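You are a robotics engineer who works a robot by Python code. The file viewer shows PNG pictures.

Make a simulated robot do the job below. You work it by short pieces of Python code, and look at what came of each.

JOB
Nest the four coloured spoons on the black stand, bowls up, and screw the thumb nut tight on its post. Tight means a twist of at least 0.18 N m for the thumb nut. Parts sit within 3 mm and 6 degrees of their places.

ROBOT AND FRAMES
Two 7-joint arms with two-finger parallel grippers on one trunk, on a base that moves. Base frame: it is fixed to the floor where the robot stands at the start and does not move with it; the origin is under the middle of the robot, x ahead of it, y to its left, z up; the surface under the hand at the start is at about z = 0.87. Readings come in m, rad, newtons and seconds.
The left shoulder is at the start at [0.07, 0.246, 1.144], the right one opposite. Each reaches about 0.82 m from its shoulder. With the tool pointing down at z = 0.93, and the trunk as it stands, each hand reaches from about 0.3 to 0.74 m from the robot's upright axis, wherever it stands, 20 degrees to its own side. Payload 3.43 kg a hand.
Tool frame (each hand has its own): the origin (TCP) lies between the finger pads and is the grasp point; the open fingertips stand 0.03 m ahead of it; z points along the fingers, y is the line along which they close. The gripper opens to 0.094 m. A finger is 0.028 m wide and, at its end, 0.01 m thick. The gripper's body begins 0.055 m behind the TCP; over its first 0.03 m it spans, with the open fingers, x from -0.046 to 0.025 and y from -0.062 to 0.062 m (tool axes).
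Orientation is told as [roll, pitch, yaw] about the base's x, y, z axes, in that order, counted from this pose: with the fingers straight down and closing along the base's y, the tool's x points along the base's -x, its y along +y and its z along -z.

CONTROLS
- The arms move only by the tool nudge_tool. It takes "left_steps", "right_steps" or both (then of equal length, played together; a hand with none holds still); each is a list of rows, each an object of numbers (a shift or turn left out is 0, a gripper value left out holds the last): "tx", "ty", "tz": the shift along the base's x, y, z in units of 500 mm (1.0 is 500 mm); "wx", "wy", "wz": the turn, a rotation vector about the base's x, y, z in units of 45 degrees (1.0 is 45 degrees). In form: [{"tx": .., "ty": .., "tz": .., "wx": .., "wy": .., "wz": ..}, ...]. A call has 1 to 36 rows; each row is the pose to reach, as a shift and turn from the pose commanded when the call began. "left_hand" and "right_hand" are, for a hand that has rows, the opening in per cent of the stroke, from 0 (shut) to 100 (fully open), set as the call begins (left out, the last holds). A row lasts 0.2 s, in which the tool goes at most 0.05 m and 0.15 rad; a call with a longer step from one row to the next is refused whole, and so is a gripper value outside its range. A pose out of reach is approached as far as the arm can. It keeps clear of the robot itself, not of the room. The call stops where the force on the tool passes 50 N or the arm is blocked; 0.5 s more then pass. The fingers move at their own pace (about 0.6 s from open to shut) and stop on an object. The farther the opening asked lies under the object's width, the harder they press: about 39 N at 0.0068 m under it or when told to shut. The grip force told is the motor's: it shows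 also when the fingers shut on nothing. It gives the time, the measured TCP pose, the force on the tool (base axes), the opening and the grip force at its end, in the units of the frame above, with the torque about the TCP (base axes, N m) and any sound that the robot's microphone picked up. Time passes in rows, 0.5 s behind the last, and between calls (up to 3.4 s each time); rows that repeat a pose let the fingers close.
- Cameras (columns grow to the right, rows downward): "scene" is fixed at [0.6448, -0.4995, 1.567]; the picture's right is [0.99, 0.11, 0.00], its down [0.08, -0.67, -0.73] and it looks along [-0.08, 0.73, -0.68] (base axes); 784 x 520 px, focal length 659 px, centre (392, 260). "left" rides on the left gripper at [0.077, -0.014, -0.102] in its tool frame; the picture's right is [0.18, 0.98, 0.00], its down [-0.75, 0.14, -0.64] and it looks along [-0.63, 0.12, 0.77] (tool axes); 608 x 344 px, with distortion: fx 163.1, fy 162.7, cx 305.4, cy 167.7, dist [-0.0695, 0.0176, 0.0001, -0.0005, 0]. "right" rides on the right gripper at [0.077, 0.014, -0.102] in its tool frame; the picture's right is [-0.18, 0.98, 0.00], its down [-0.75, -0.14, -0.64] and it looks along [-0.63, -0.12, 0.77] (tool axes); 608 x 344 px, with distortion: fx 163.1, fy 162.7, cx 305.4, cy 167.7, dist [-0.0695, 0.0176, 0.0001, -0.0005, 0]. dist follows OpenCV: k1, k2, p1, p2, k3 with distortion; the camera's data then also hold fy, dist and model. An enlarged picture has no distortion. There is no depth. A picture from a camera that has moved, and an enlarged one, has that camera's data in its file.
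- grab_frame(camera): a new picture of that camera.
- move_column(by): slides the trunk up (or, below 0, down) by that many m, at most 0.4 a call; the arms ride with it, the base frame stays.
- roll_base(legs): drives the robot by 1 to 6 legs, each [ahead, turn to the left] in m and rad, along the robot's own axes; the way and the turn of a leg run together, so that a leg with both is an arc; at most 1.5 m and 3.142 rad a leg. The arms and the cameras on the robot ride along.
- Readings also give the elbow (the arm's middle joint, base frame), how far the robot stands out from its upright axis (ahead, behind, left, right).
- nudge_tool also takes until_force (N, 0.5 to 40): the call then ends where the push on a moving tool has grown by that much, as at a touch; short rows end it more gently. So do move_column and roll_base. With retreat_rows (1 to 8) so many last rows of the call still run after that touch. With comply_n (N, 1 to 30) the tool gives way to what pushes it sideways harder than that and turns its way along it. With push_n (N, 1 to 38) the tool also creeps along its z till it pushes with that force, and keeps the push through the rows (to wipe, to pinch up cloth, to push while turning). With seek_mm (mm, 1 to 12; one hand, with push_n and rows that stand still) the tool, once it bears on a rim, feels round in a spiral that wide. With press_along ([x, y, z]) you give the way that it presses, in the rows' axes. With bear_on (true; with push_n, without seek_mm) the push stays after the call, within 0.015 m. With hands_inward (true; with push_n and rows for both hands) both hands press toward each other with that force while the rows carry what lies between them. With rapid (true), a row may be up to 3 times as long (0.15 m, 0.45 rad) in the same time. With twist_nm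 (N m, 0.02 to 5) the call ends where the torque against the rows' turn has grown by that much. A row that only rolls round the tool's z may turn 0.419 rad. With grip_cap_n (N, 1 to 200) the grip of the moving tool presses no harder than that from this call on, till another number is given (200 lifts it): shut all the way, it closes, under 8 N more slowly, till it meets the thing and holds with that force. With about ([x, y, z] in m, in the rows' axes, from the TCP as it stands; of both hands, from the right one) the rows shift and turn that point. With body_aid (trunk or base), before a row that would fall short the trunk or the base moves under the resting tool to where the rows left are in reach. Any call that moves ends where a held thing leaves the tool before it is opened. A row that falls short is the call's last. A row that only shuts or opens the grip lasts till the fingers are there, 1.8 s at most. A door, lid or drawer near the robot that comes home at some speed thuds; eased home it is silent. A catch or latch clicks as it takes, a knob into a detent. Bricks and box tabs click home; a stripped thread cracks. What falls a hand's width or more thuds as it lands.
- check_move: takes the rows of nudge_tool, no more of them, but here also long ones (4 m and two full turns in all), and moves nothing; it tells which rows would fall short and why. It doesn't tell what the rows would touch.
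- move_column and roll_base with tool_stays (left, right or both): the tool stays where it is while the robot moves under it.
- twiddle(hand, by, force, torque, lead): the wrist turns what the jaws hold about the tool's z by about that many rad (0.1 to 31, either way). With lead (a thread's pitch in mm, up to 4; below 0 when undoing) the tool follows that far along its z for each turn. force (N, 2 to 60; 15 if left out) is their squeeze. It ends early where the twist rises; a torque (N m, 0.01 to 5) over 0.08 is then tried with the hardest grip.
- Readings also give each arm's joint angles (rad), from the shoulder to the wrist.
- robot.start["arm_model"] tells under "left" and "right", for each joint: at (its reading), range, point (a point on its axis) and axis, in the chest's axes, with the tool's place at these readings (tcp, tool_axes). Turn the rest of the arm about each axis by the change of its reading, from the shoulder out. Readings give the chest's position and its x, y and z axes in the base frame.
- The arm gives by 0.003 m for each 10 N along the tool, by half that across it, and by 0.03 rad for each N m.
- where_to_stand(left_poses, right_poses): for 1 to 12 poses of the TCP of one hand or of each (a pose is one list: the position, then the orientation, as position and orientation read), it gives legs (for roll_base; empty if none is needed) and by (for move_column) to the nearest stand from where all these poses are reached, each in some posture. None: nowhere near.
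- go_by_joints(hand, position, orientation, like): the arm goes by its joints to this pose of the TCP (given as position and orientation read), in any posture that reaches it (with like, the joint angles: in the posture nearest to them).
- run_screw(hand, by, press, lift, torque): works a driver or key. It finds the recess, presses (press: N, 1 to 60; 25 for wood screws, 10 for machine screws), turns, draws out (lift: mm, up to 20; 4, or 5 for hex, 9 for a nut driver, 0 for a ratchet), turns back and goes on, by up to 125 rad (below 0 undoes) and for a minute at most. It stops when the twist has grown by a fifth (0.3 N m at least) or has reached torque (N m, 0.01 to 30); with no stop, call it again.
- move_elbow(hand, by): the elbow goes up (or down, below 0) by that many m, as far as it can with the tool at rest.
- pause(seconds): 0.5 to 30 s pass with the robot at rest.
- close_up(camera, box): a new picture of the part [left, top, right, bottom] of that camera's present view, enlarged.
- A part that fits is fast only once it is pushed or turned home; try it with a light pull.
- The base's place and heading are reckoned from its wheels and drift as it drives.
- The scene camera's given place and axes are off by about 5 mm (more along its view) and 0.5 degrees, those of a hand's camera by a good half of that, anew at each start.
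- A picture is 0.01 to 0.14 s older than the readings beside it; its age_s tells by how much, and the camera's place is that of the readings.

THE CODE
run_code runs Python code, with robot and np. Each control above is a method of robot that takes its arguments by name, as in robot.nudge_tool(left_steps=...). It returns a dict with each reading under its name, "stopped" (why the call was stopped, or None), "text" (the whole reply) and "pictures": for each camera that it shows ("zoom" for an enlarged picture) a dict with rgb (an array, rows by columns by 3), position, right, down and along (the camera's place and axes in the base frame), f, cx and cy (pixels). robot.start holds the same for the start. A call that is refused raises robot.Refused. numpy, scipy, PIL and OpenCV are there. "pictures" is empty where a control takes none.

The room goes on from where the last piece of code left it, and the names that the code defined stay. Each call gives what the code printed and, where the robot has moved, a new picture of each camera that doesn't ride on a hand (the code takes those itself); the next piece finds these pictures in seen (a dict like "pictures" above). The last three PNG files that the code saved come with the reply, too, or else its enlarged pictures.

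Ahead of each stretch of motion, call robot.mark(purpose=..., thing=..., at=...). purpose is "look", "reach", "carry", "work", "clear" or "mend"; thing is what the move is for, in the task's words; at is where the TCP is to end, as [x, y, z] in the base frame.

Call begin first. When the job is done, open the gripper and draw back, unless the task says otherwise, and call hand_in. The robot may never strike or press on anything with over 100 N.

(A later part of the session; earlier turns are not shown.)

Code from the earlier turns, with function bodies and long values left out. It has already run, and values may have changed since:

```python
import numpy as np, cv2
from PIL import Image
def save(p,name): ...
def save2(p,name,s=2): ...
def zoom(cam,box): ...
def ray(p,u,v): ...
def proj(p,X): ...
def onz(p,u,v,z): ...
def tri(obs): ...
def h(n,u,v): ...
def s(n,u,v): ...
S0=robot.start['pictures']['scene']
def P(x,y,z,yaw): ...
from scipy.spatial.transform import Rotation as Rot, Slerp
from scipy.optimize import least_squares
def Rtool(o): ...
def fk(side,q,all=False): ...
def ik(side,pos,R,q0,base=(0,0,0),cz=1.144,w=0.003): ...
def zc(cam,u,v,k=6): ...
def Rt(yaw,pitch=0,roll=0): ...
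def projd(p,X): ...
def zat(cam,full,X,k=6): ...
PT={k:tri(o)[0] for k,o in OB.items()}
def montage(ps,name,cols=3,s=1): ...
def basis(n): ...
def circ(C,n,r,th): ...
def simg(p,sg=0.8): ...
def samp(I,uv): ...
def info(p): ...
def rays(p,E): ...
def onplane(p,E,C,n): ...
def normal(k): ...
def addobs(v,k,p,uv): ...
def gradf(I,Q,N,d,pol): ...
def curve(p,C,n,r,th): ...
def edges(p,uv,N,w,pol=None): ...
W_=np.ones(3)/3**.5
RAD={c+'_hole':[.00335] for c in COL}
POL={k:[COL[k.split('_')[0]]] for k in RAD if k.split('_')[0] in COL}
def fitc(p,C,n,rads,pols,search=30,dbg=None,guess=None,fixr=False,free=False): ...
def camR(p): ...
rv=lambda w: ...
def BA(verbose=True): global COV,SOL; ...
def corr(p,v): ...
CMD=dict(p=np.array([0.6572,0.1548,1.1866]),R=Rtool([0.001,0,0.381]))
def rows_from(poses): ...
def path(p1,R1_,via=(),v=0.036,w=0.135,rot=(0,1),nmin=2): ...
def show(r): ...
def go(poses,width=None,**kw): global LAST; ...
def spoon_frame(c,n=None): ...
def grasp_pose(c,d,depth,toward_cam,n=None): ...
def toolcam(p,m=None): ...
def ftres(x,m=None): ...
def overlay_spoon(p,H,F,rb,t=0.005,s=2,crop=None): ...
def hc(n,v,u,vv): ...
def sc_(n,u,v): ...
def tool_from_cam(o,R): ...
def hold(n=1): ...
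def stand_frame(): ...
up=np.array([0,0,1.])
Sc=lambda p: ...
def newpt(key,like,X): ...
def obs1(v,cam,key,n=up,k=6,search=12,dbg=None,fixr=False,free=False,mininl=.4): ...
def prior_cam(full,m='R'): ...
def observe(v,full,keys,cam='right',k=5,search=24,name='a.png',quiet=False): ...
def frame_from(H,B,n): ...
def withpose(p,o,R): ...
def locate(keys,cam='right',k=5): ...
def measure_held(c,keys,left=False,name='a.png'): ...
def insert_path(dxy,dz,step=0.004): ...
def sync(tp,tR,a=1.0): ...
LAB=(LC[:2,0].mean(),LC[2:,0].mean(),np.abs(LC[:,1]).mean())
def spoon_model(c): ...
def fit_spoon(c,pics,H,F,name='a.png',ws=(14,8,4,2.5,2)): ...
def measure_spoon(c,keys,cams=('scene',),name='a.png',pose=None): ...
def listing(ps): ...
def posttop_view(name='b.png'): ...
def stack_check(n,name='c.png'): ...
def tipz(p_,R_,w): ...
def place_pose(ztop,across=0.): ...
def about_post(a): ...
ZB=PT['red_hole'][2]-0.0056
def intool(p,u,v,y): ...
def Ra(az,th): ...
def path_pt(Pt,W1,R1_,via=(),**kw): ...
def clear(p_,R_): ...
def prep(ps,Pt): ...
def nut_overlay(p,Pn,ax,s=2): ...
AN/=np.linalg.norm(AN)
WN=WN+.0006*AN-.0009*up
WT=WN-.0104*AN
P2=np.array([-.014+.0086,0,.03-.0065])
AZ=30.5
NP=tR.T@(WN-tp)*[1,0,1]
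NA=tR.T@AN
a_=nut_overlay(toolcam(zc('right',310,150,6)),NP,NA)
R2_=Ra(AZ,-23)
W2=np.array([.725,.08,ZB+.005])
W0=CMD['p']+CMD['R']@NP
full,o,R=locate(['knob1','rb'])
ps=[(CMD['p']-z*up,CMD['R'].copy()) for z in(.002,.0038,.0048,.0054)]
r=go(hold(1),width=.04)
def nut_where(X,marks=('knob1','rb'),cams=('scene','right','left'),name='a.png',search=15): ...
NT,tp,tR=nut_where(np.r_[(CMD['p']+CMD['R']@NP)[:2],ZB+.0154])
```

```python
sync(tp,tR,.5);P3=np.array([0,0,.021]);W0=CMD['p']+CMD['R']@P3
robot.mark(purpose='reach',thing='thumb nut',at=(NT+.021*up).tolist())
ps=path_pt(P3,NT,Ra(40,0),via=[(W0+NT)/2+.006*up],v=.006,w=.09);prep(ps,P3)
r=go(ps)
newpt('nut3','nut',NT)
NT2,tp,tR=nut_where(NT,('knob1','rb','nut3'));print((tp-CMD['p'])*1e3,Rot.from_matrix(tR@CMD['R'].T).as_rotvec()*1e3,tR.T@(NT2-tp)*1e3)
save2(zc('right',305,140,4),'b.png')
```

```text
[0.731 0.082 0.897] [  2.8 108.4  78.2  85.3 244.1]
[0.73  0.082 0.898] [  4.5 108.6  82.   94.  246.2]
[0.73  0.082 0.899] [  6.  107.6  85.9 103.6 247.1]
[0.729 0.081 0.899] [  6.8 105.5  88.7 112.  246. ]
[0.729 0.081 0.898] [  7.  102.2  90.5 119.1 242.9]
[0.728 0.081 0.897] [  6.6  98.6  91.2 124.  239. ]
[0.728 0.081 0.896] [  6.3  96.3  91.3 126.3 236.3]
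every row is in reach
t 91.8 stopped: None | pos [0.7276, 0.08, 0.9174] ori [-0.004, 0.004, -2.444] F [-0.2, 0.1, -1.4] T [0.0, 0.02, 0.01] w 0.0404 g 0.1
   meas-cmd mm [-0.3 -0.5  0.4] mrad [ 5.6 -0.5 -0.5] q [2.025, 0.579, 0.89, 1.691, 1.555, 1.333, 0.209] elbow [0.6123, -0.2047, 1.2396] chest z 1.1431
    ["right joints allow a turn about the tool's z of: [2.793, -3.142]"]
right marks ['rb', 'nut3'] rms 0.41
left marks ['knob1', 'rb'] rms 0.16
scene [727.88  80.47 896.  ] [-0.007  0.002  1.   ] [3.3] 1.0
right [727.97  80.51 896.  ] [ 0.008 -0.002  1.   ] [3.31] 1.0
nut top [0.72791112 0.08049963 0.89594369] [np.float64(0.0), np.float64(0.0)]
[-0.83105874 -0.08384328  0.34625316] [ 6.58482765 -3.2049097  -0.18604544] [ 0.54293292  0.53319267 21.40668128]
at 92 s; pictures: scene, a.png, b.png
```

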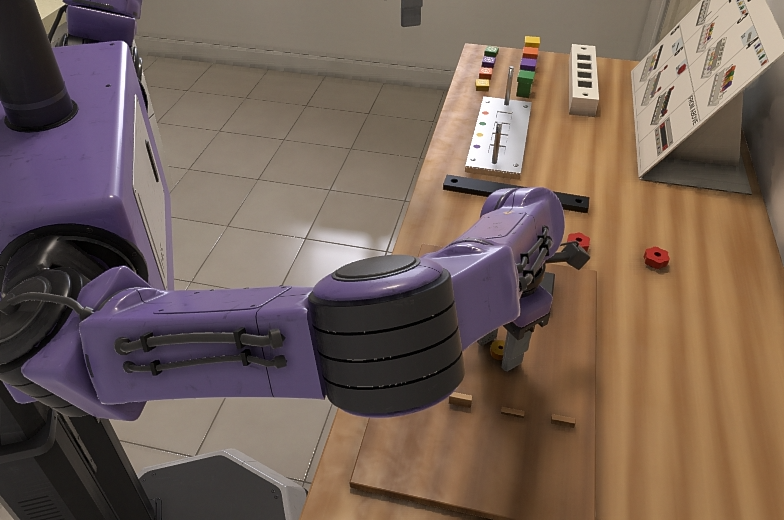

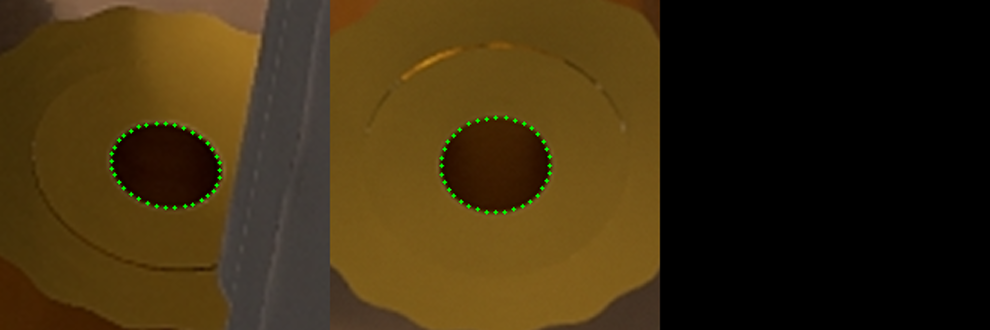

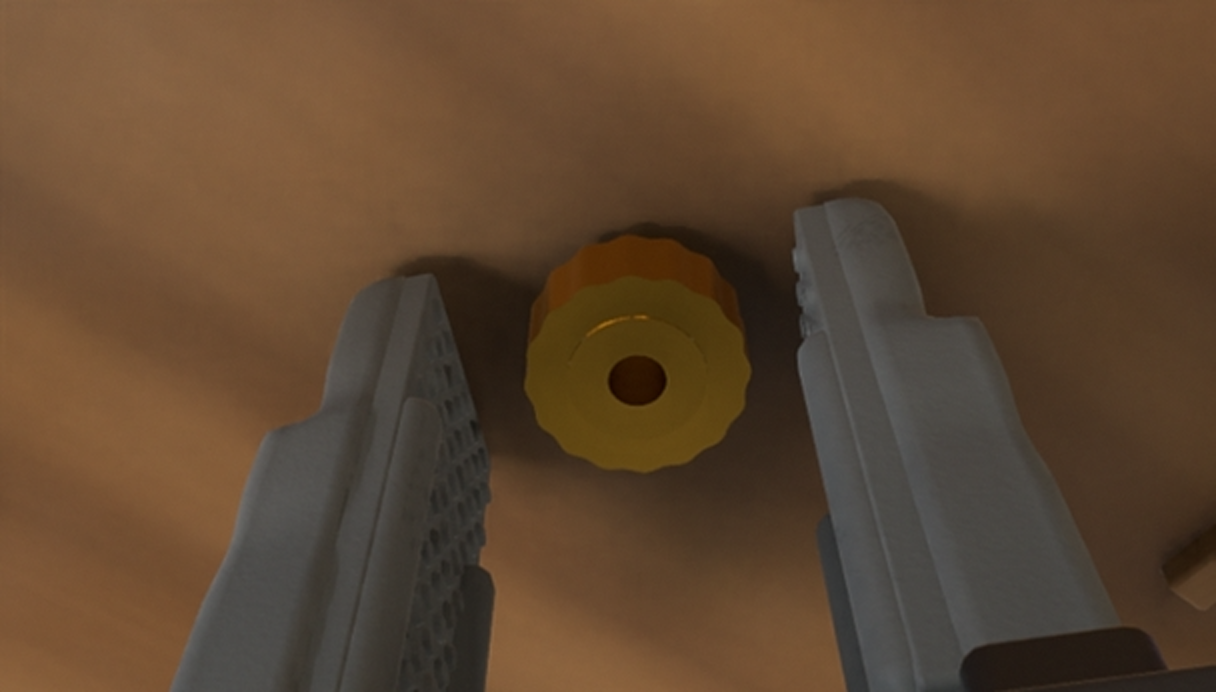

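```python
sync(tp,tR,1)
r=go([(CMD['p']+tR@[.0004,.0003,0],CMD['R'].copy())]*3,width=0,grip_cap_n=20)
assert .023<r['right_width']<.027
def nut_in_tool(z=.0214,name=None):
    dbg=[];p=toolcam(zc('right',310,145,6));f=fitc(p,np.array([0,0,z]),np.array([0,0,-1.]),[.0033],[W_],dbg=dbg,free=True,search=18)
    print('nut in tool',np.round(f['C']*1e3,2),np.round(f['n'],3),np.round(f['r']*1e3,2),round(f['inl'],2))
    if name: save2(p,name)
    return f['C'],f['n']
NC,NN=nut_in_tool()
W0=CMD['p']+CMD['R']@NC;WP=PT['post_top']+(.0154+.005)*up
ps=path_pt(NC,WP,Ra(88,0),via=[W0+.095*up,WP+.035*up],v=.022,w=.11,rot=(.08,.9));prep(ps,NC)
robot.mark(purpose='carry',thing='thumb nut',at=(PT['post_top']+(.0154+.0214-.002)*up).tolist())
r=go(ps)
NC,NN=nut_in_tool(name='b.png')
NT2,tp,tR=nut_where(WP,('knob1','rb'));print((tp-CMD['p'])*1e3,Rot.from_matrix(tR@CMD['R'].T).as_rotvec()*1e3)
save(zat('scene',Sc(S0),PT['post_top']-[.035,0,0]),'c.png')
print('nut-post',(NT2-PT['post_top'])*1e3,tR.T@(NT2-tp)*1e3)
```

```text
t 93.2 stopped: None | pos [0.7292, 0.0817, 0.917] ori [-0.004, 0.002, -2.444] F [0.4, -0.4, 0.8] T [-0.02, 0.01, 0.02] w 0.0243 g 18.8
   meas-cmd mm [ 1.6  1.3 -0.3] mrad [-2.2  4.2 -0.3] q [2.021, 0.576, 0.89, 1.684, 1.557, 1.335, 0.206] elbow [0.6146, -0.2094, 1.2381] chest z 1.1431
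    ['right_mean force: [0.06, 0.03, 0.49]', "right joints allow a turn about the tool's z of: [2.793, -3.142]"]
nut in tool [-0.6  -0.12 21.4 ] [ 0.019  0.006 -1.   ] [3.32] 1.0
[0.727 0.081 0.905] [ 15.9 105.7 100.7 136.7 245.7]
[0.728 0.084 0.922] [ 32.9 122.8 117.8 153.7 262.7]
[0.731 0.092 0.942] [ 52.3 142.1 137.2 173.1 282.1]
[0.736 0.105 0.958] [ 68.5 158.3 153.3 189.1 298.3]
[0.74  0.118 0.968] [ 78.9 168.8 163.8 199.5 308.7]
[0.744 0.131 0.975] [ 85.8 175.7 170.7 206.3 315.6]
[0.749 0.143 0.98 ] [ 90.4 180.3 175.3 210.7 320.2]
[0.753 0.156 0.983] [ 93.1 183.  178.1 213.4 323. ]
[0.758 0.169 0.983] [ 94.  183.9 179.  214.2 323.9]
[0.763 0.184 0.981] [ 92. 182. 177. 212. 322.]
[0.768 0.197 0.973] [ 83.8 173.8 168.8 203.8 313.8]
[0.769 0.2   0.964] [ 75.1 165.1 160.1 195.1 305.1]
every row is in reach
t 96.1 stopped: None | pos [0.7704, 0.2022, 0.9865] ori [0.003, -0.009, -1.612] F [-0.5, 0.7, -0.5] T [0.01, 0.02, -0.01] w 0.0243 g 18.8
   meas-cmd mm [1.6 1.3 0.7] mrad [-9.1 -2.7 -6.3] q [1.941, 0.157, 1.007, 1.07, 1.658, 1.614, -0.888] elbow [0.6056, -0.0837, 1.236] chest z 1.1432
    ["right joints allow a turn about the tool's z of: [3.84, -2.094]"]
nut in tool [-0.6  -0.13 21.4 ] [ 0.013  0.005 -1.   ] [3.33] 1.0
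right marks ['rb'] rms 0.55
left marks ['knob1', 'rb'] rms 0.23
scene [770.03 200.61 964.43] [0.    0.017 1.   ] [3.28] 0.97
right [770.29 201.78 964.43] [-0.    -0.001  1.   ] [3.31] 1.0
nut top [0.77019141 0.20136992 0.96377123] [np.float64(0.0), np.float64(0.0)]
[ 1.50535376  0.85569204 -1.13137846] [-8.28827119 -2.22794836 -6.14343657]
nut-post [ 1.56748381  1.03839454 19.73810321] [-0.23927614 -0.11632986 20.93303529]
at 96 s; pictures: scene, b.png, a.png, c.png
```

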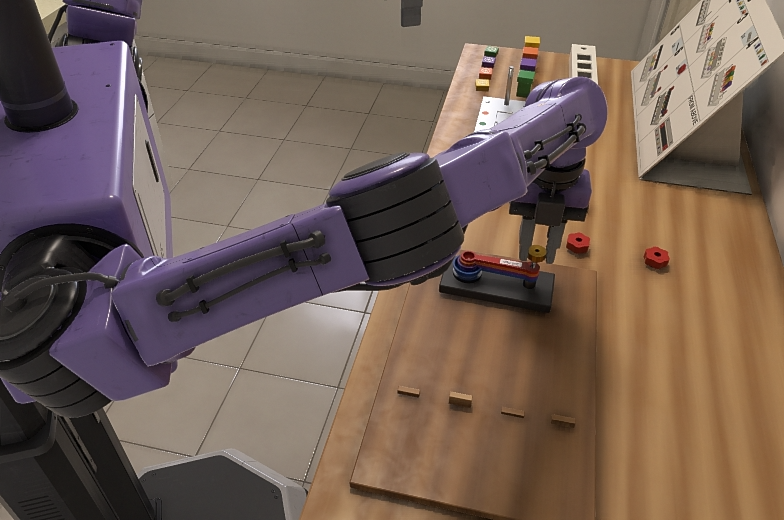

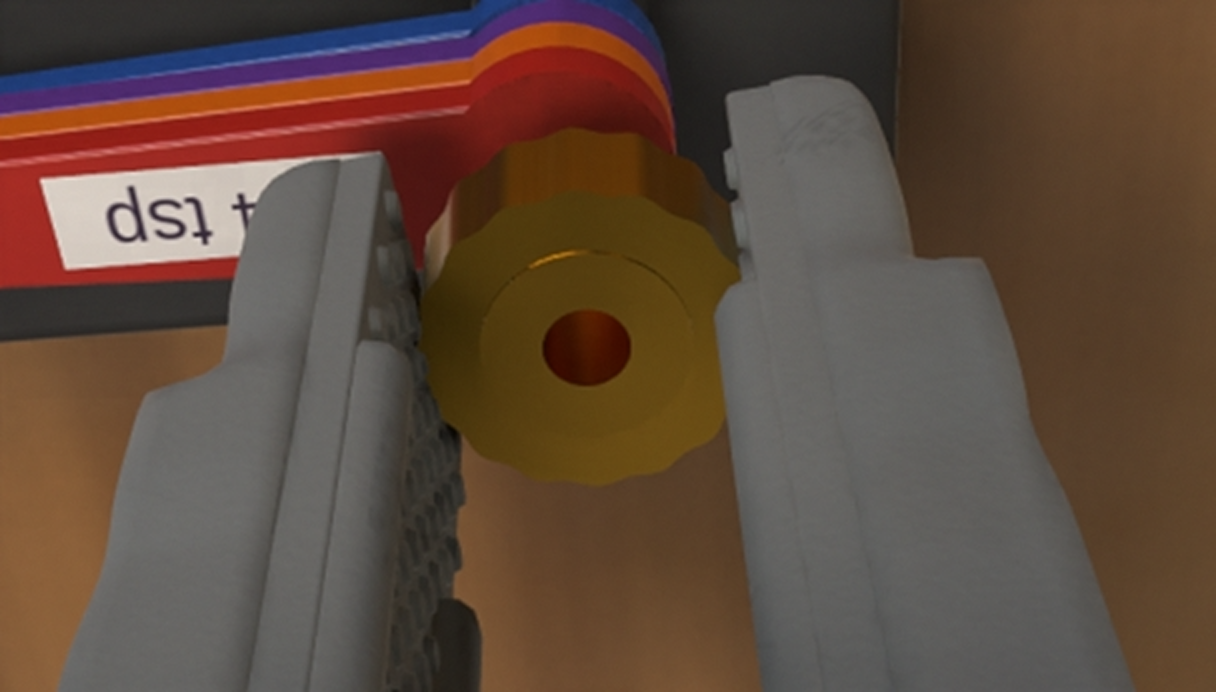

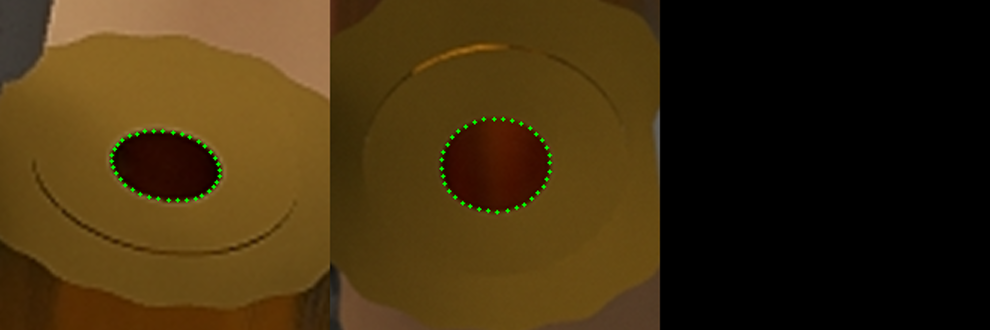

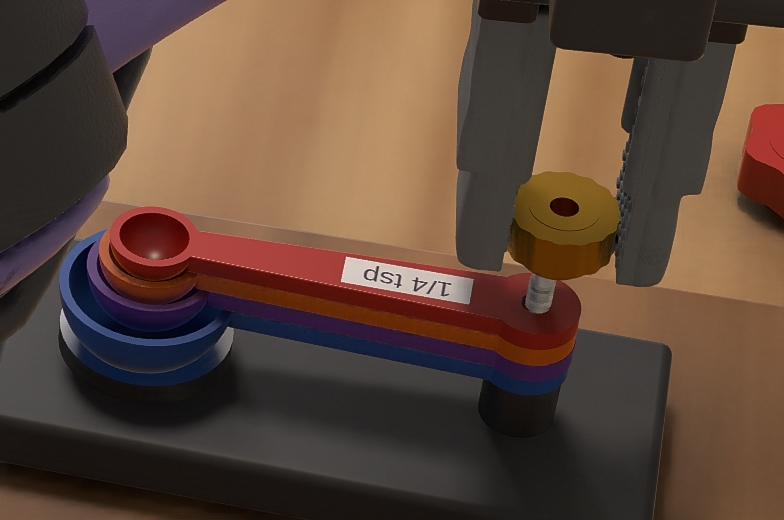

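```python
def label_corners(p,z,H,F):
    """label edges fitted on the plane z -> its four corners"""
    x0,x1,w=LAB;M=spoon_model('red')[2:];L=[]
    for X,Nn,pol in M:
        Xw=H+X@F.T;uv=proj(p,Xw);N=proj(p,Xw+1e-4*Nn@F.T)-uv;N/=np.linalg.norm(N,axis=1)[:,None]
        E,ok=edges(p,uv,N,7,pol);L.append(onplane(p,E[ok],np.array([0,0,z]),up))
    return L
pS=Sc(zat('scene',Sc(S0),PT['post_top']-[.035,0,0]));SF=stand_frame();HR=np.r_[PT['post_base'][:2],PT['rb'][2]]-.0005*SF[:,0]
LS=label_corners(pS,HR[2],HR,SF);LV=[np.median(((L-HR)@SF)[:,j]) for L,j in zip(LS,(1,1,0,0))];print(np.round(np.array(LV)*1e3,2),LAB)
def refine_nut(NC):
    full,o,R=locate(['rb']);tp,tR=tool_from_cam(o,R)
    pr=zat('right',withpose(full,o,R),PT['rb'],5);f1=fitc(withpose(pr,o,R),PT['rb'],up,RAD['rb'],POL['rb'],search=9)
    pl=zat('right',withpose(full,o,R),HR-.03*SF[:,0],5);LE=[proj(withpose(pl,o,R),L) if len(L) else np.zeros((0,2)) for L in label_corners(withpose(pl,o,R),HR[2],HR,SF)]
    X=tp+tR@NC;ps_=Sc(zat('scene',Sc(S0),X));f2=fitc(ps_,X,up,[.0033],[W_],search=12)
    def f(x):
        oo,RR=o+x[:3],rv(x[3:6])@R;t_,R_=tool_from_cam(oo,RR);c0=toolcam(pr)['position'];nc=NC+(NC-c0)/(NC-c0)[2]*x[6]
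        res=[(proj(withpose(pr,oo,RR),PT['rb'])-f1['uv'])/.5,x[:6]/np.r_[[.001]*3,[.002]*3],[x[6]/.0003]]
        if f2 and f2['inl']>.7: res.append((proj(ps_,t_+R_@nc)-f2['uv'])/.3)
        for E,j,v in zip(LE,(1,1,0,0),LV):
            if len(E): res.append((((onplane(withpose(pl,oo,RR),E,HR,up)-HR)@SF)[:,j]-v)/.0002)
        f.out=(t_,R_,t_+R_@nc);return np.concatenate(res)
    s_=least_squares(f,np.zeros(7),x_scale=1e-3,loss='cauchy',f_scale=1.5);f(s_.x);print(np.round(s_.x*1e3,2),np.round(s_.fun,1))
    t_,R_,X=f.out;print('nut top - post top',np.round((X-PT['post_top'])*1e3,2),'tool z',np.round(R_[:,2],4));return f.out
tp,tR,X=refine_nut(NC)
```

```text
[ -4.81   4.32 -15.04 -45.15] (np.float64(-0.014926865419817054), np.float64(-0.04517454827127457), np.float64(0.004530356241744903))
right marks ['rb'] rms 0.55
[-0.13  0.11 -0.08 -0.13 -0.6   0.83 -0.49] [-0.1  1.4 -0.1  0.1 -0.1 -0.1 -0.3  0.4 -1.6  0.5  0.3  2.4  0.  -0.2 -0.5 -0.5 -0.  -0.3 -0.5  0.5  0.3  0.2  0.  -0.2 -0.2  0.2 -0.  -0.  -0.2 -0.2  0.2
 -0.  -0.   5.3  5.1  4.6  4.2 -4.6 -2.9 -1.4  0.5 -0.3 -0.3 -0.1 -0.1 -0.5 -0.5 -0.3 -0.3]
nut top - post top [ 1.61  1.07 19.69] tool z [ 0.0028 -0.0084 -1.    ]
at 96 s; pictures: 574_zoom.png, 575_zoom.png, 576_zoom.png
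```

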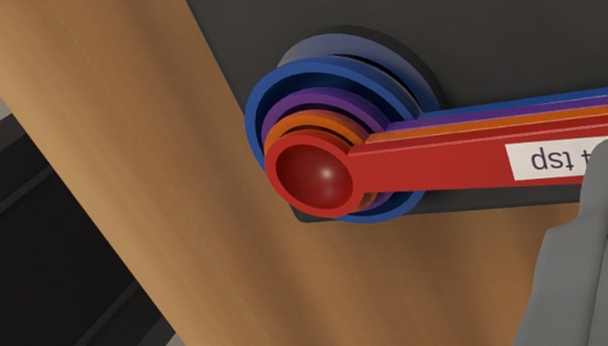

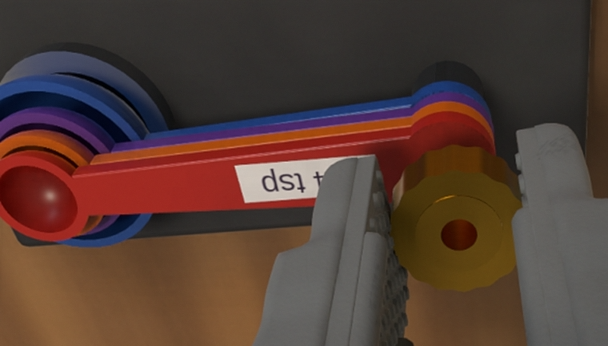

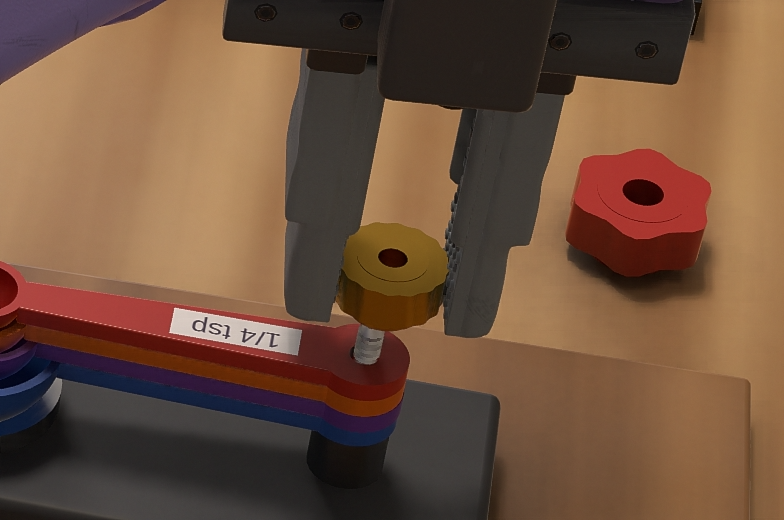

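```python
NC=tR.T@(X-tp);sync(tp,tR,.8);RN=Ra(88,0)
ps=[(PT['post_top']+(.0154+z)*up-RN@NC,RN) for z in(.003,.0015,.0005,-.0005,-.0015,-.0025,-.0035,-.0045)]
r=go(ps,until_force=3)
NC,NN=nut_in_tool(.021,name='b.png');tp,tR,X=refine_nut(NC)
save(zat('scene',Sc(S0),PT['post_top']-[.035,0,0]),'c.png')
```

```text
t 98.1 stopped: None | pos [0.7685, 0.2007, 0.9774] ori [0.002, 0.002, -1.602] F [0.3, 0.3, -1.3] T [0.0, -0.01, -0.01] w 0.0243 g 18.4
   meas-cmd mm [-0.2  0.1  1.6] mrad [ 1.9 -2.1  3.7] q [1.93, 0.173, 1.011, 1.098, 1.656, 1.585, -0.873] elbow [0.6095, -0.0865, 1.2323] chest z 1.1431
    ["right joints allow a turn about the tool's z of: [3.84, -2.094]"]
nut in tool [-0.35 -0.08 21.  ] [ 0.035  0.009 -0.999] [3.29] 1.0
right marks ['rb'] rms 0.59
[ 0.13  0.16 -0.42  0.6   2.03  1.76  0.06] [-0.5  1.2  0.1  0.2 -0.4  0.3  1.   0.9  0.2 -0.3 -0.1 -1.2 -0.3  0.2 -0.1 -0.3  0.1 -0.2 -0.4 -2.2 -1.2  8.1  0.7  0.4  0.2 -0.1  0.3  0.3  0.1 -0.2  0.2
 -1.5  3.   2.4  1.1  0.7  0.5 -0.1 -0.3 -0.2 -0.2 -0.3 -0.1 -0.1 -0.5 -0.5 -0.3]
nut top - post top [-0.32  0.22 11.12] tool z [ 0.0016  0.003  -1.    ]
at 98 s; pictures: scene, b.png, c.png
```

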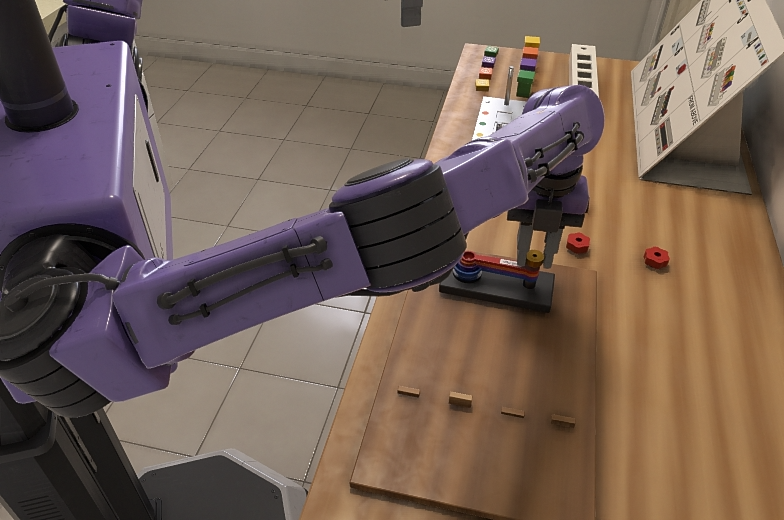

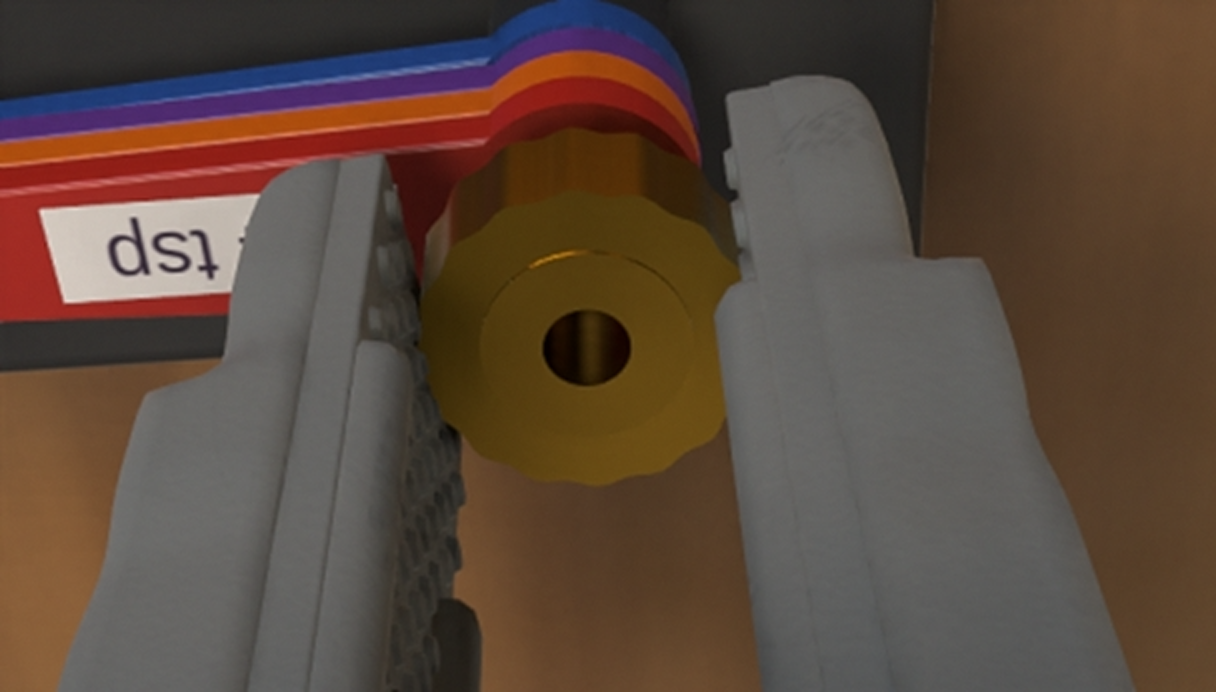

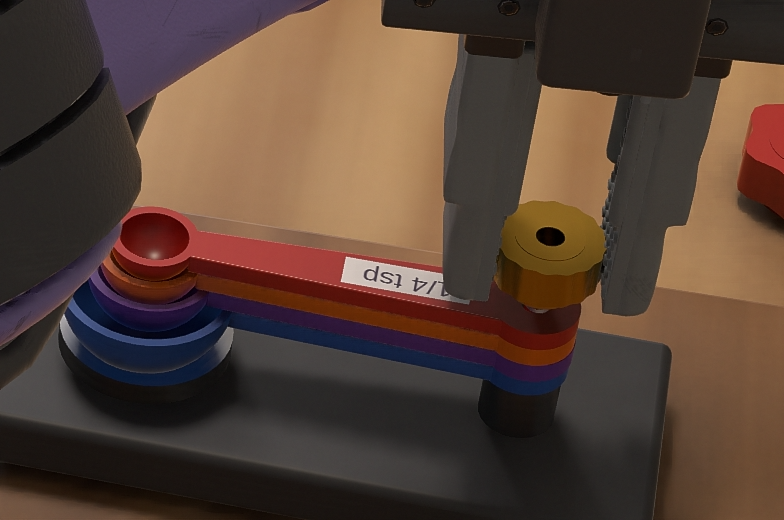

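```python
NC=tR.T@(X-tp);sync(tp,tR,1)
ps=[(CMD['p']+[.00015,-.0001,-z],CMD['R'].copy()) for z in np.arange(.0006,.0055,.0006)]
r=go(ps,until_force=3)
NC,NN=nut_in_tool(.021,name='b.png');tp,tR,X=refine_nut(NC)
save(zat('scene',Sc(S0),PT['post_top']-[.035,0,0]),'c.png')
```

```text
t 99.6 stopped: stopped in row 5 (right hand): the force on the tool changed by as much as was asked; the commanded pose now lies on the row's line, as far along as the tool got | pos [0.7697, 0.2003, 0.9754] ori [0.002, 0.002, -1.602] F [0.2, 0.2, -0.7] T [0.01, 0.02, 0.0] w 0.0243 g 18.3
   meas-cmd mm [0. 0. 0.] mrad [0. 0. 0.] q [1.929, 0.175, 1.011, 1.098, 1.655, 1.581, -0.871] elbow [0.6077, -0.0889, 1.2313] chest z 1.1431
    ["right joints allow a turn about the tool's z of: [3.84, -2.094]", "stopped in row 5 (right hand): the force on the tool changed by as much as was asked; the commanded pose now lies on the row's line, as far along as the tool got"]
nut in tool [-0.3  -0.07 21.  ] [ 0.031  0.009 -0.999] [3.28] 1.0
right marks ['rb'] rms 0.78
[-0.47 -0.15 -1.21  0.32  1.23  1.07 -0.02] [ 0.1  2.4 -0.5 -0.1 -1.2  0.2  0.6  0.5 -0.1 -1.  -0.1  6.7 -0.1 -0.4  0.1 -0.2 -0.4  0.  -0.2  8.8 -0.1 -0.3  0.1  0.1 -0.2  0.3  0.  -0.2 -0.4  5.2  5.2
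  5.4  4.1  3.7  3.3  2.8  2.4 -0.2 -0.2 -0.  -0.5 -0.5 -0.3 -0.1 -0.1]
nut top - post top [-0.08  0.15  9.3 ] tool z [-0.0001  0.0014 -1.    ]
at 100 s; pictures: scene, b.png, c.png
```

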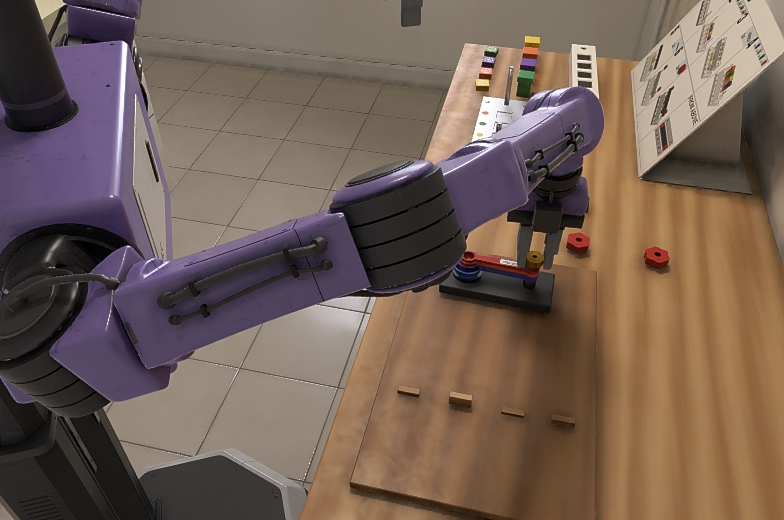

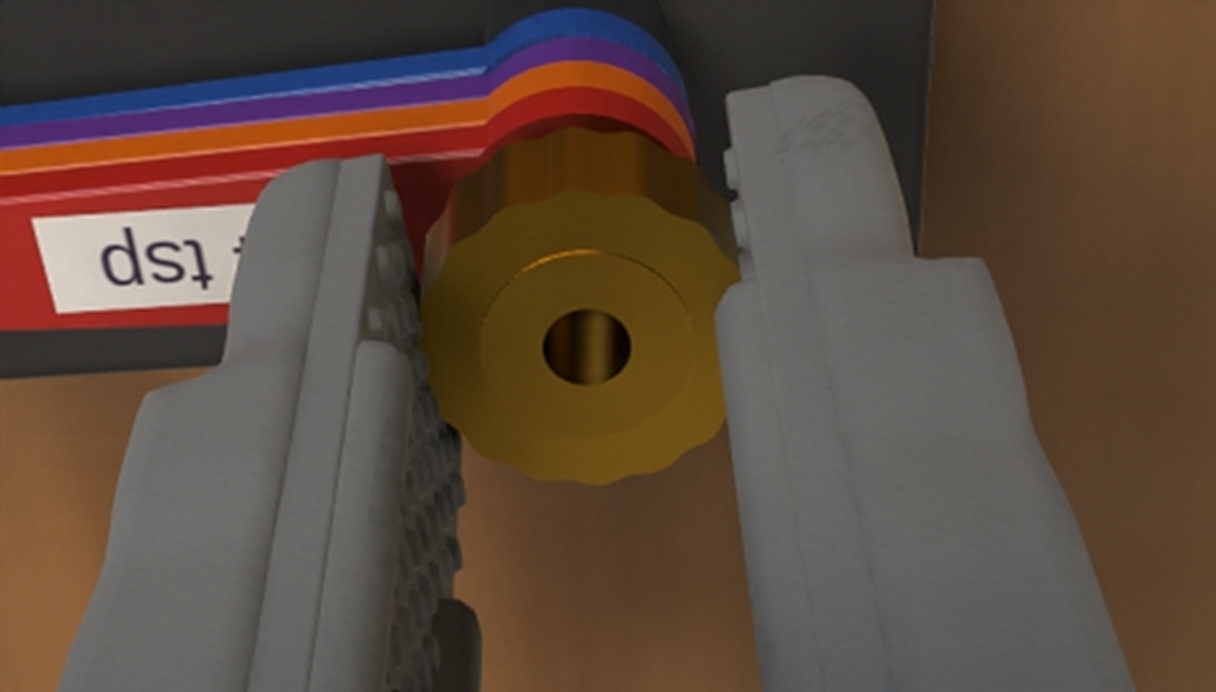

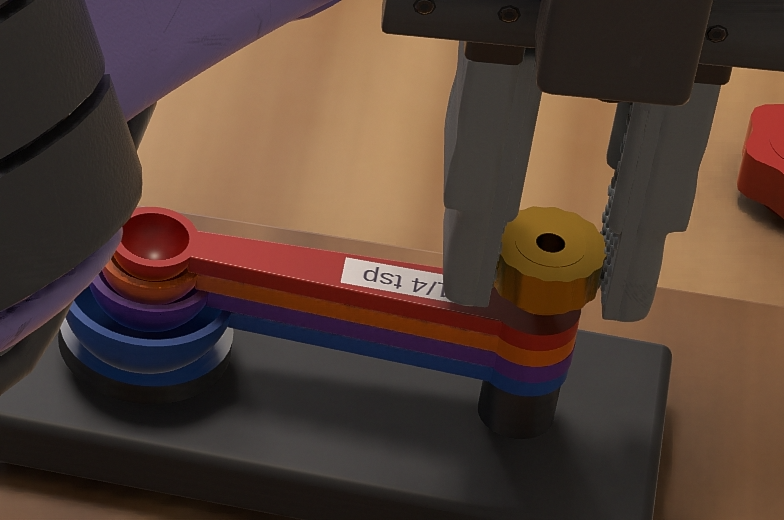

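```python
robot.mark(purpose='work',thing='thumb nut',at=(PT['post_top']+(.0058+.021)*up).tolist())
def nut_height():
    p=Sc(zat('scene',Sc(S0),PT['post_top']));f=fitc(p,PT['post_top']+.008*up,up,[.0033],[W_],search=15)
    out=[]
    if f and f['inl']>.7:
        o,d=ray(p,*f['uv']);t=((PT['post_top']-o)[:2]@d[:2])/(d[:2]@d[:2]);X=o+t*d;print('scene: nut top - post top',np.round((X-PT['post_top'])*1e3,2),round(f['inl'],2))
    full,o,R=locate(['rb','knob1']);tp,tR=tool_from_cam(o,R)
    p=withpose(zc('right',310,145,6),o,R);f=fitc(p,PT['post_top']+.008*up,up,[.0033],[W_],search=24)
    o,d=ray(p,*f['uv']);t=((PT['post_top']-o)[:2]@d[:2])/(d[:2]@d[:2]);X=o+t*d;print('hand: nut top - post top',np.round((X-PT['post_top'])*1e3,2),round(f['inl'],2),'in tool',np.round(tR.T@(X-tp)*1e3,2),'tip over red',round((tp[2]-.03-HR[2])*1e3,1))
    return tp,tR
nut_height()
r=robot.twiddle(hand='right',by=6.28,force=15,torque=0.06,lead=1.25);show(r)
tp,tR=nut_height();off=stack_check(4,'a.png')
save2(zc('right',308,140,3),'b.png');save(zat('scene',Sc(S0),PT['post_top']-[.035,0,0]),'c.png')
```

```text
scene: nut top - post top [-0.03  0.01  9.43] 1.0
right marks ['rb'] rms 0.78
hand: nut top - post top [ 0.39 -0.07  9.98] 0.99 in tool [-0.64 -0.12 21.52] tip over red 11.1
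t 112.4 stopped: None | pos [0.7697, 0.1991, 0.974] ori [-0.002, 0.002, 1.546] F [-0.5, 0.0, 0.6] T [0.0, 0.04, 0.02] w 0.0385 g 0.0
   meas-cmd mm [ 0.  -1.2 -1.4] mrad [    6.3    -0.2 -3135.2] q [1.866, 0.202, 1.121, 1.094, 1.515, 1.648, 2.265] elbow [0.613, -0.0876, 1.2136] chest z 1.1435
    ['right_mean force: [-0.2, -0.42, 0.41]', 'fingers rolled: 6.283', 'strokes: 3']
scene: nut top - post top [-0.02  0.    8.45] 0.99
right marks ['rb'] rms 0.4
hand: nut top - post top [ 0.14 -0.02  8.67] 1.0 in tool [-0.34  0.08 21.  ] tip over red 9.3
Traceback (most recent call last):
  File "code69", line 14, in <module>
    tp,tR=nut_height();off=stack_check(4,'a.png')
                           ~~~~~~~~~~~^^^^^^^^^^^
  File "code35", line 8, in stack_check
    out[c]=(f['C']-X)@SF;print(c,'bowl off (along, across) mm',np.round(out[c][:2]*1e3,2),round(f['inl'],2))
            ~^^^^^
TypeError: 'NoneType' object is not subscriptable
at 112 s; pictures: scene, 603_zoom.png, 604_zoom.png, 605_zoom.png
```

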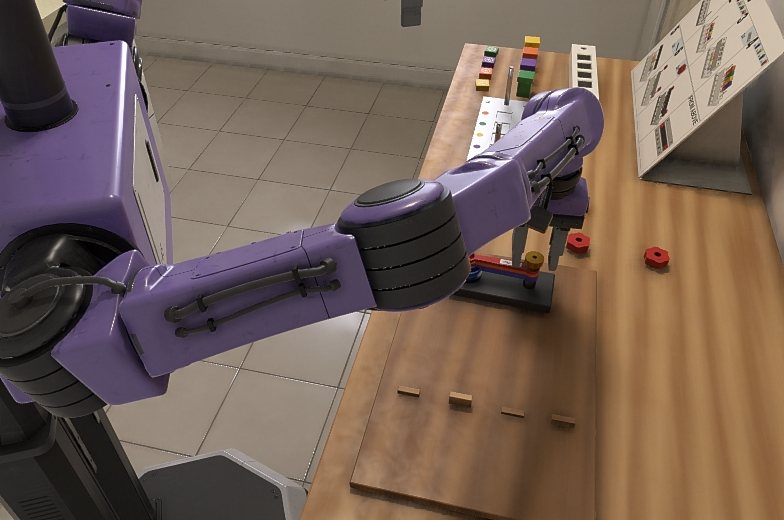

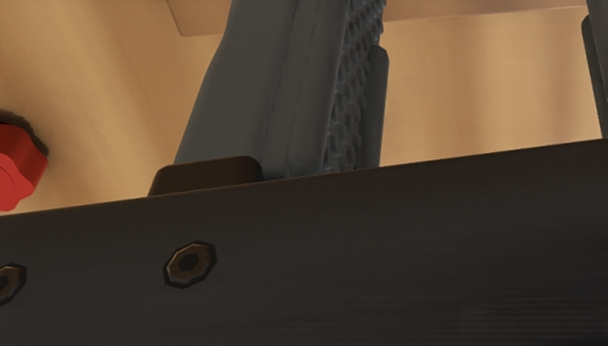

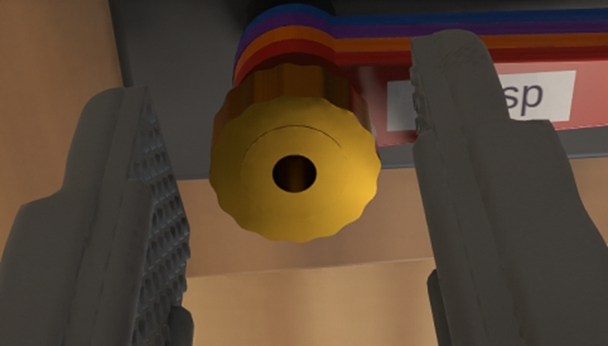

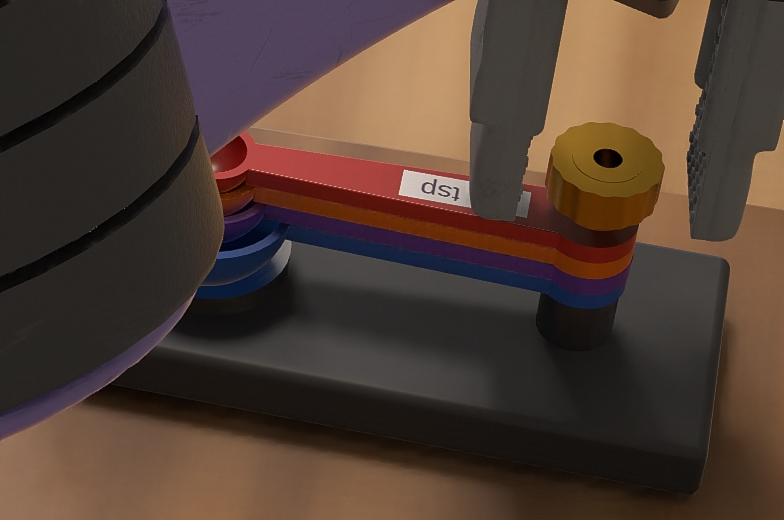

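```python
r=robot.twiddle(hand='right',by=24,force=15,torque=0.06,lead=1.0);show(r)
def red_bowl():
    fl,ol,Rl=locate(['knob1'],'left',6);full,o,R=locate(['knob1']);dbg=[]
    for cam,fu,oo,R_ in(('left',fl,ol,Rl),('right',full,o,R),('scene',S0,*SOL['cams']['S'])):
        p=zat(cam,withpose(fu,oo,R_),PT['rb'],5)
        if p is None: continue
        f=fitc(withpose(p,oo,R_),PT['rb'],up,RAD['rb'],POL['rb'],search=45,dbg=dbg)
        if f: print(cam,'red bowl off',np.round((f['C']-PT['ring'])@SF*1e3,2)[:2],round(f['inl'],2))
    save2(zat('left',withpose(fl,ol,Rl),PT['post_base']-[.045,0,-.015],4.5),'a.png')
red_bowl();tp,tR=nut_height()
save2(zc('right',308,130,2.5),'b.png');save(zat('scene',Sc(S0),PT['post_top']-[.035,0,0]),'c.png')
```

```text
t 163.8 stopped: the twist at the wrist rose to the torque asked for | pos [0.7711, 0.2009, 0.97] ori [0.008, -0.006, 2.693] F [0.4, -0.2, -0.7] T [0.01, -0.02, 0.01] w 0.0383 g 0.0
   meas-cmd mm [ 1.4  0.6 -5.4] mrad [  -11.      4.4 -1988.2] q [1.806, 0.215, 1.208, 1.073, 1.407, 1.716, 1.096] elbow [0.6159, -0.094, 1.201] chest z 1.1435
    ['right_mean force: [-0.3, -0.38, 0.46]', 'fingers rolled: 18.692', 'strokes: 8', 'stopped: the twist at the wrist rose to the torque asked for']
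left marks ['knob1'] rms 0.22
right marks ['knob1'] rms 0.85
left red bowl off [ 0.12 -0.2 ] 1.0
right red bowl off [13.65  1.1 ] 0.19
scene red bowl off [ -6.56 -19.29] 0.15
right marks ['knob1'] rms 0.85
hand: nut top - post top [0.07 0.11 5.42] 0.85 in tool [-0.61  0.23 20.76] tip over red 5.8
at 164 s; pictures: scene, a.png, b.png, c.png
```

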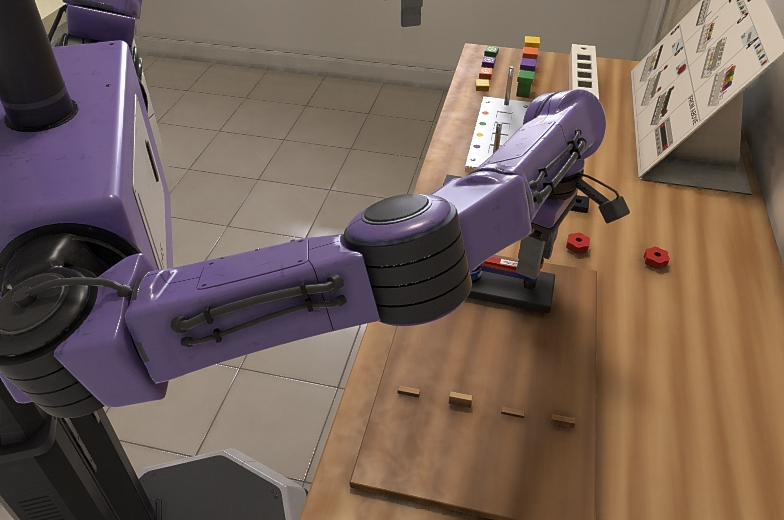

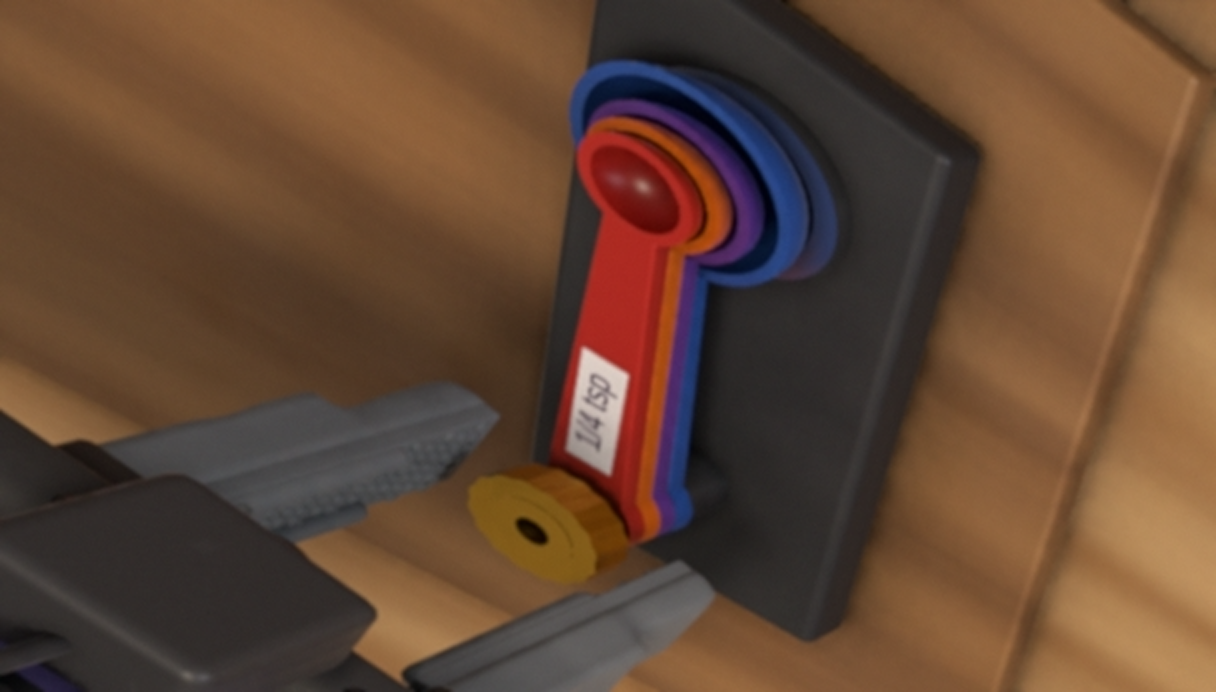

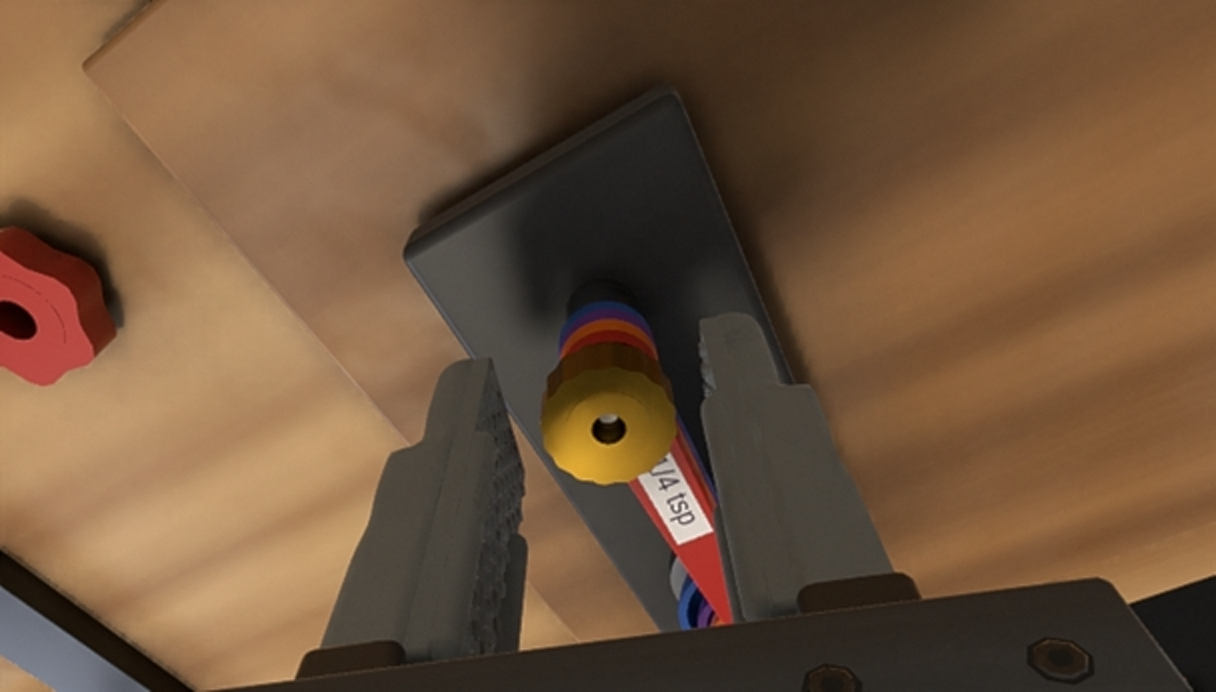

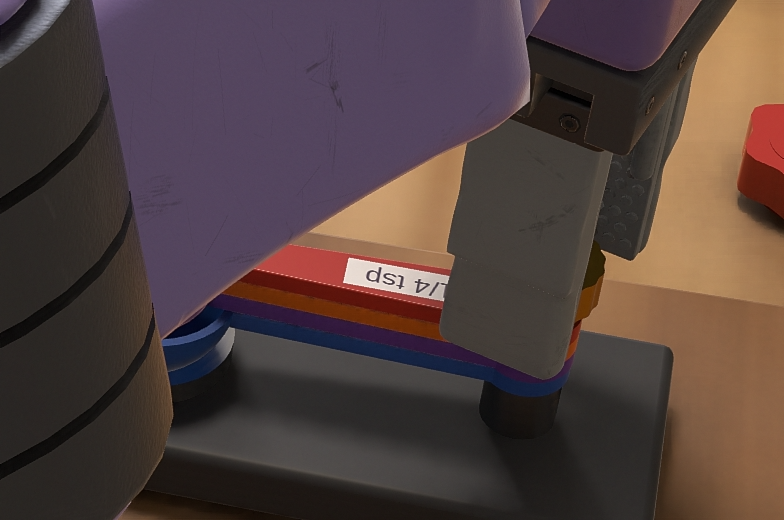

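```python
CMD['p'],CMD['R']=tp,tR
robot.mark(purpose='work',thing='thumb nut',at=tp.tolist())
r=go(hold(1),width=0,grip_cap_n=200)
n0=zc('right',310,145,6)
ps=[about_post(-a) for a in np.arange(1,31)*0.04]
r=go(ps,twist_nm=0.25)
n1=zc('right',310,145,6);montage([n0,n1],'b.png',cols=1,s=1.6)
red_bowl()
```

```text
t 164.4 stopped: None | pos [0.771, 0.2007, 0.97] ori [0.008, -0.006, 2.693] F [-0.3, -0.8, 0.8] T [-0.01, -0.01, -0.01] w 0.0237 g 39.1
   meas-cmd mm [ 1.5  0.1 -0.2] mrad [ 4.5 -0.3  1.9] q [1.806, 0.215, 1.21, 1.072, 1.407, 1.714, 1.094] elbow [0.6159, -0.094, 1.201] chest z 1.1435
    ['right_mean force: [-0.29, -0.55, 0.48]', "right joints allow a turn about the tool's z of: [1.92, -4.014]"]
t 171.0 stopped: stopped in row 15 (right hand): the torque grew by the amount asked; the commanded pose is now the measured one | pos [0.7696, 0.2003, 0.9703] ori [0.007, -0.008, 2.15] F [0.2, -0.2, 0.5] T [0.06, 0.13, -0.22] w 0.0235 g 38.8
   meas-cmd mm [0. 0. 0.] mrad [0. 0. 0.] q [1.794, 0.229, 1.232, 1.082, 1.388, 1.716, 1.641] elbow [0.6187, -0.0976, 1.196] chest z 1.1436
    ["right joints allow a turn about the tool's z of: [1.396, -4.538]", 'stopped in row 15 (right hand): the torque grew by the amount asked; the commanded pose is now the measured one']
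left marks ['knob1'] rms 0.17
right marks ['knob1'] rms 0.18
left red bowl off [0.12 0.35] 1.0
right red bowl off [0.29 0.03] 0.97
scene red bowl off [-14.42   5.4 ] 0.14
at 171 s; pictures: scene, b.png, a.png
```

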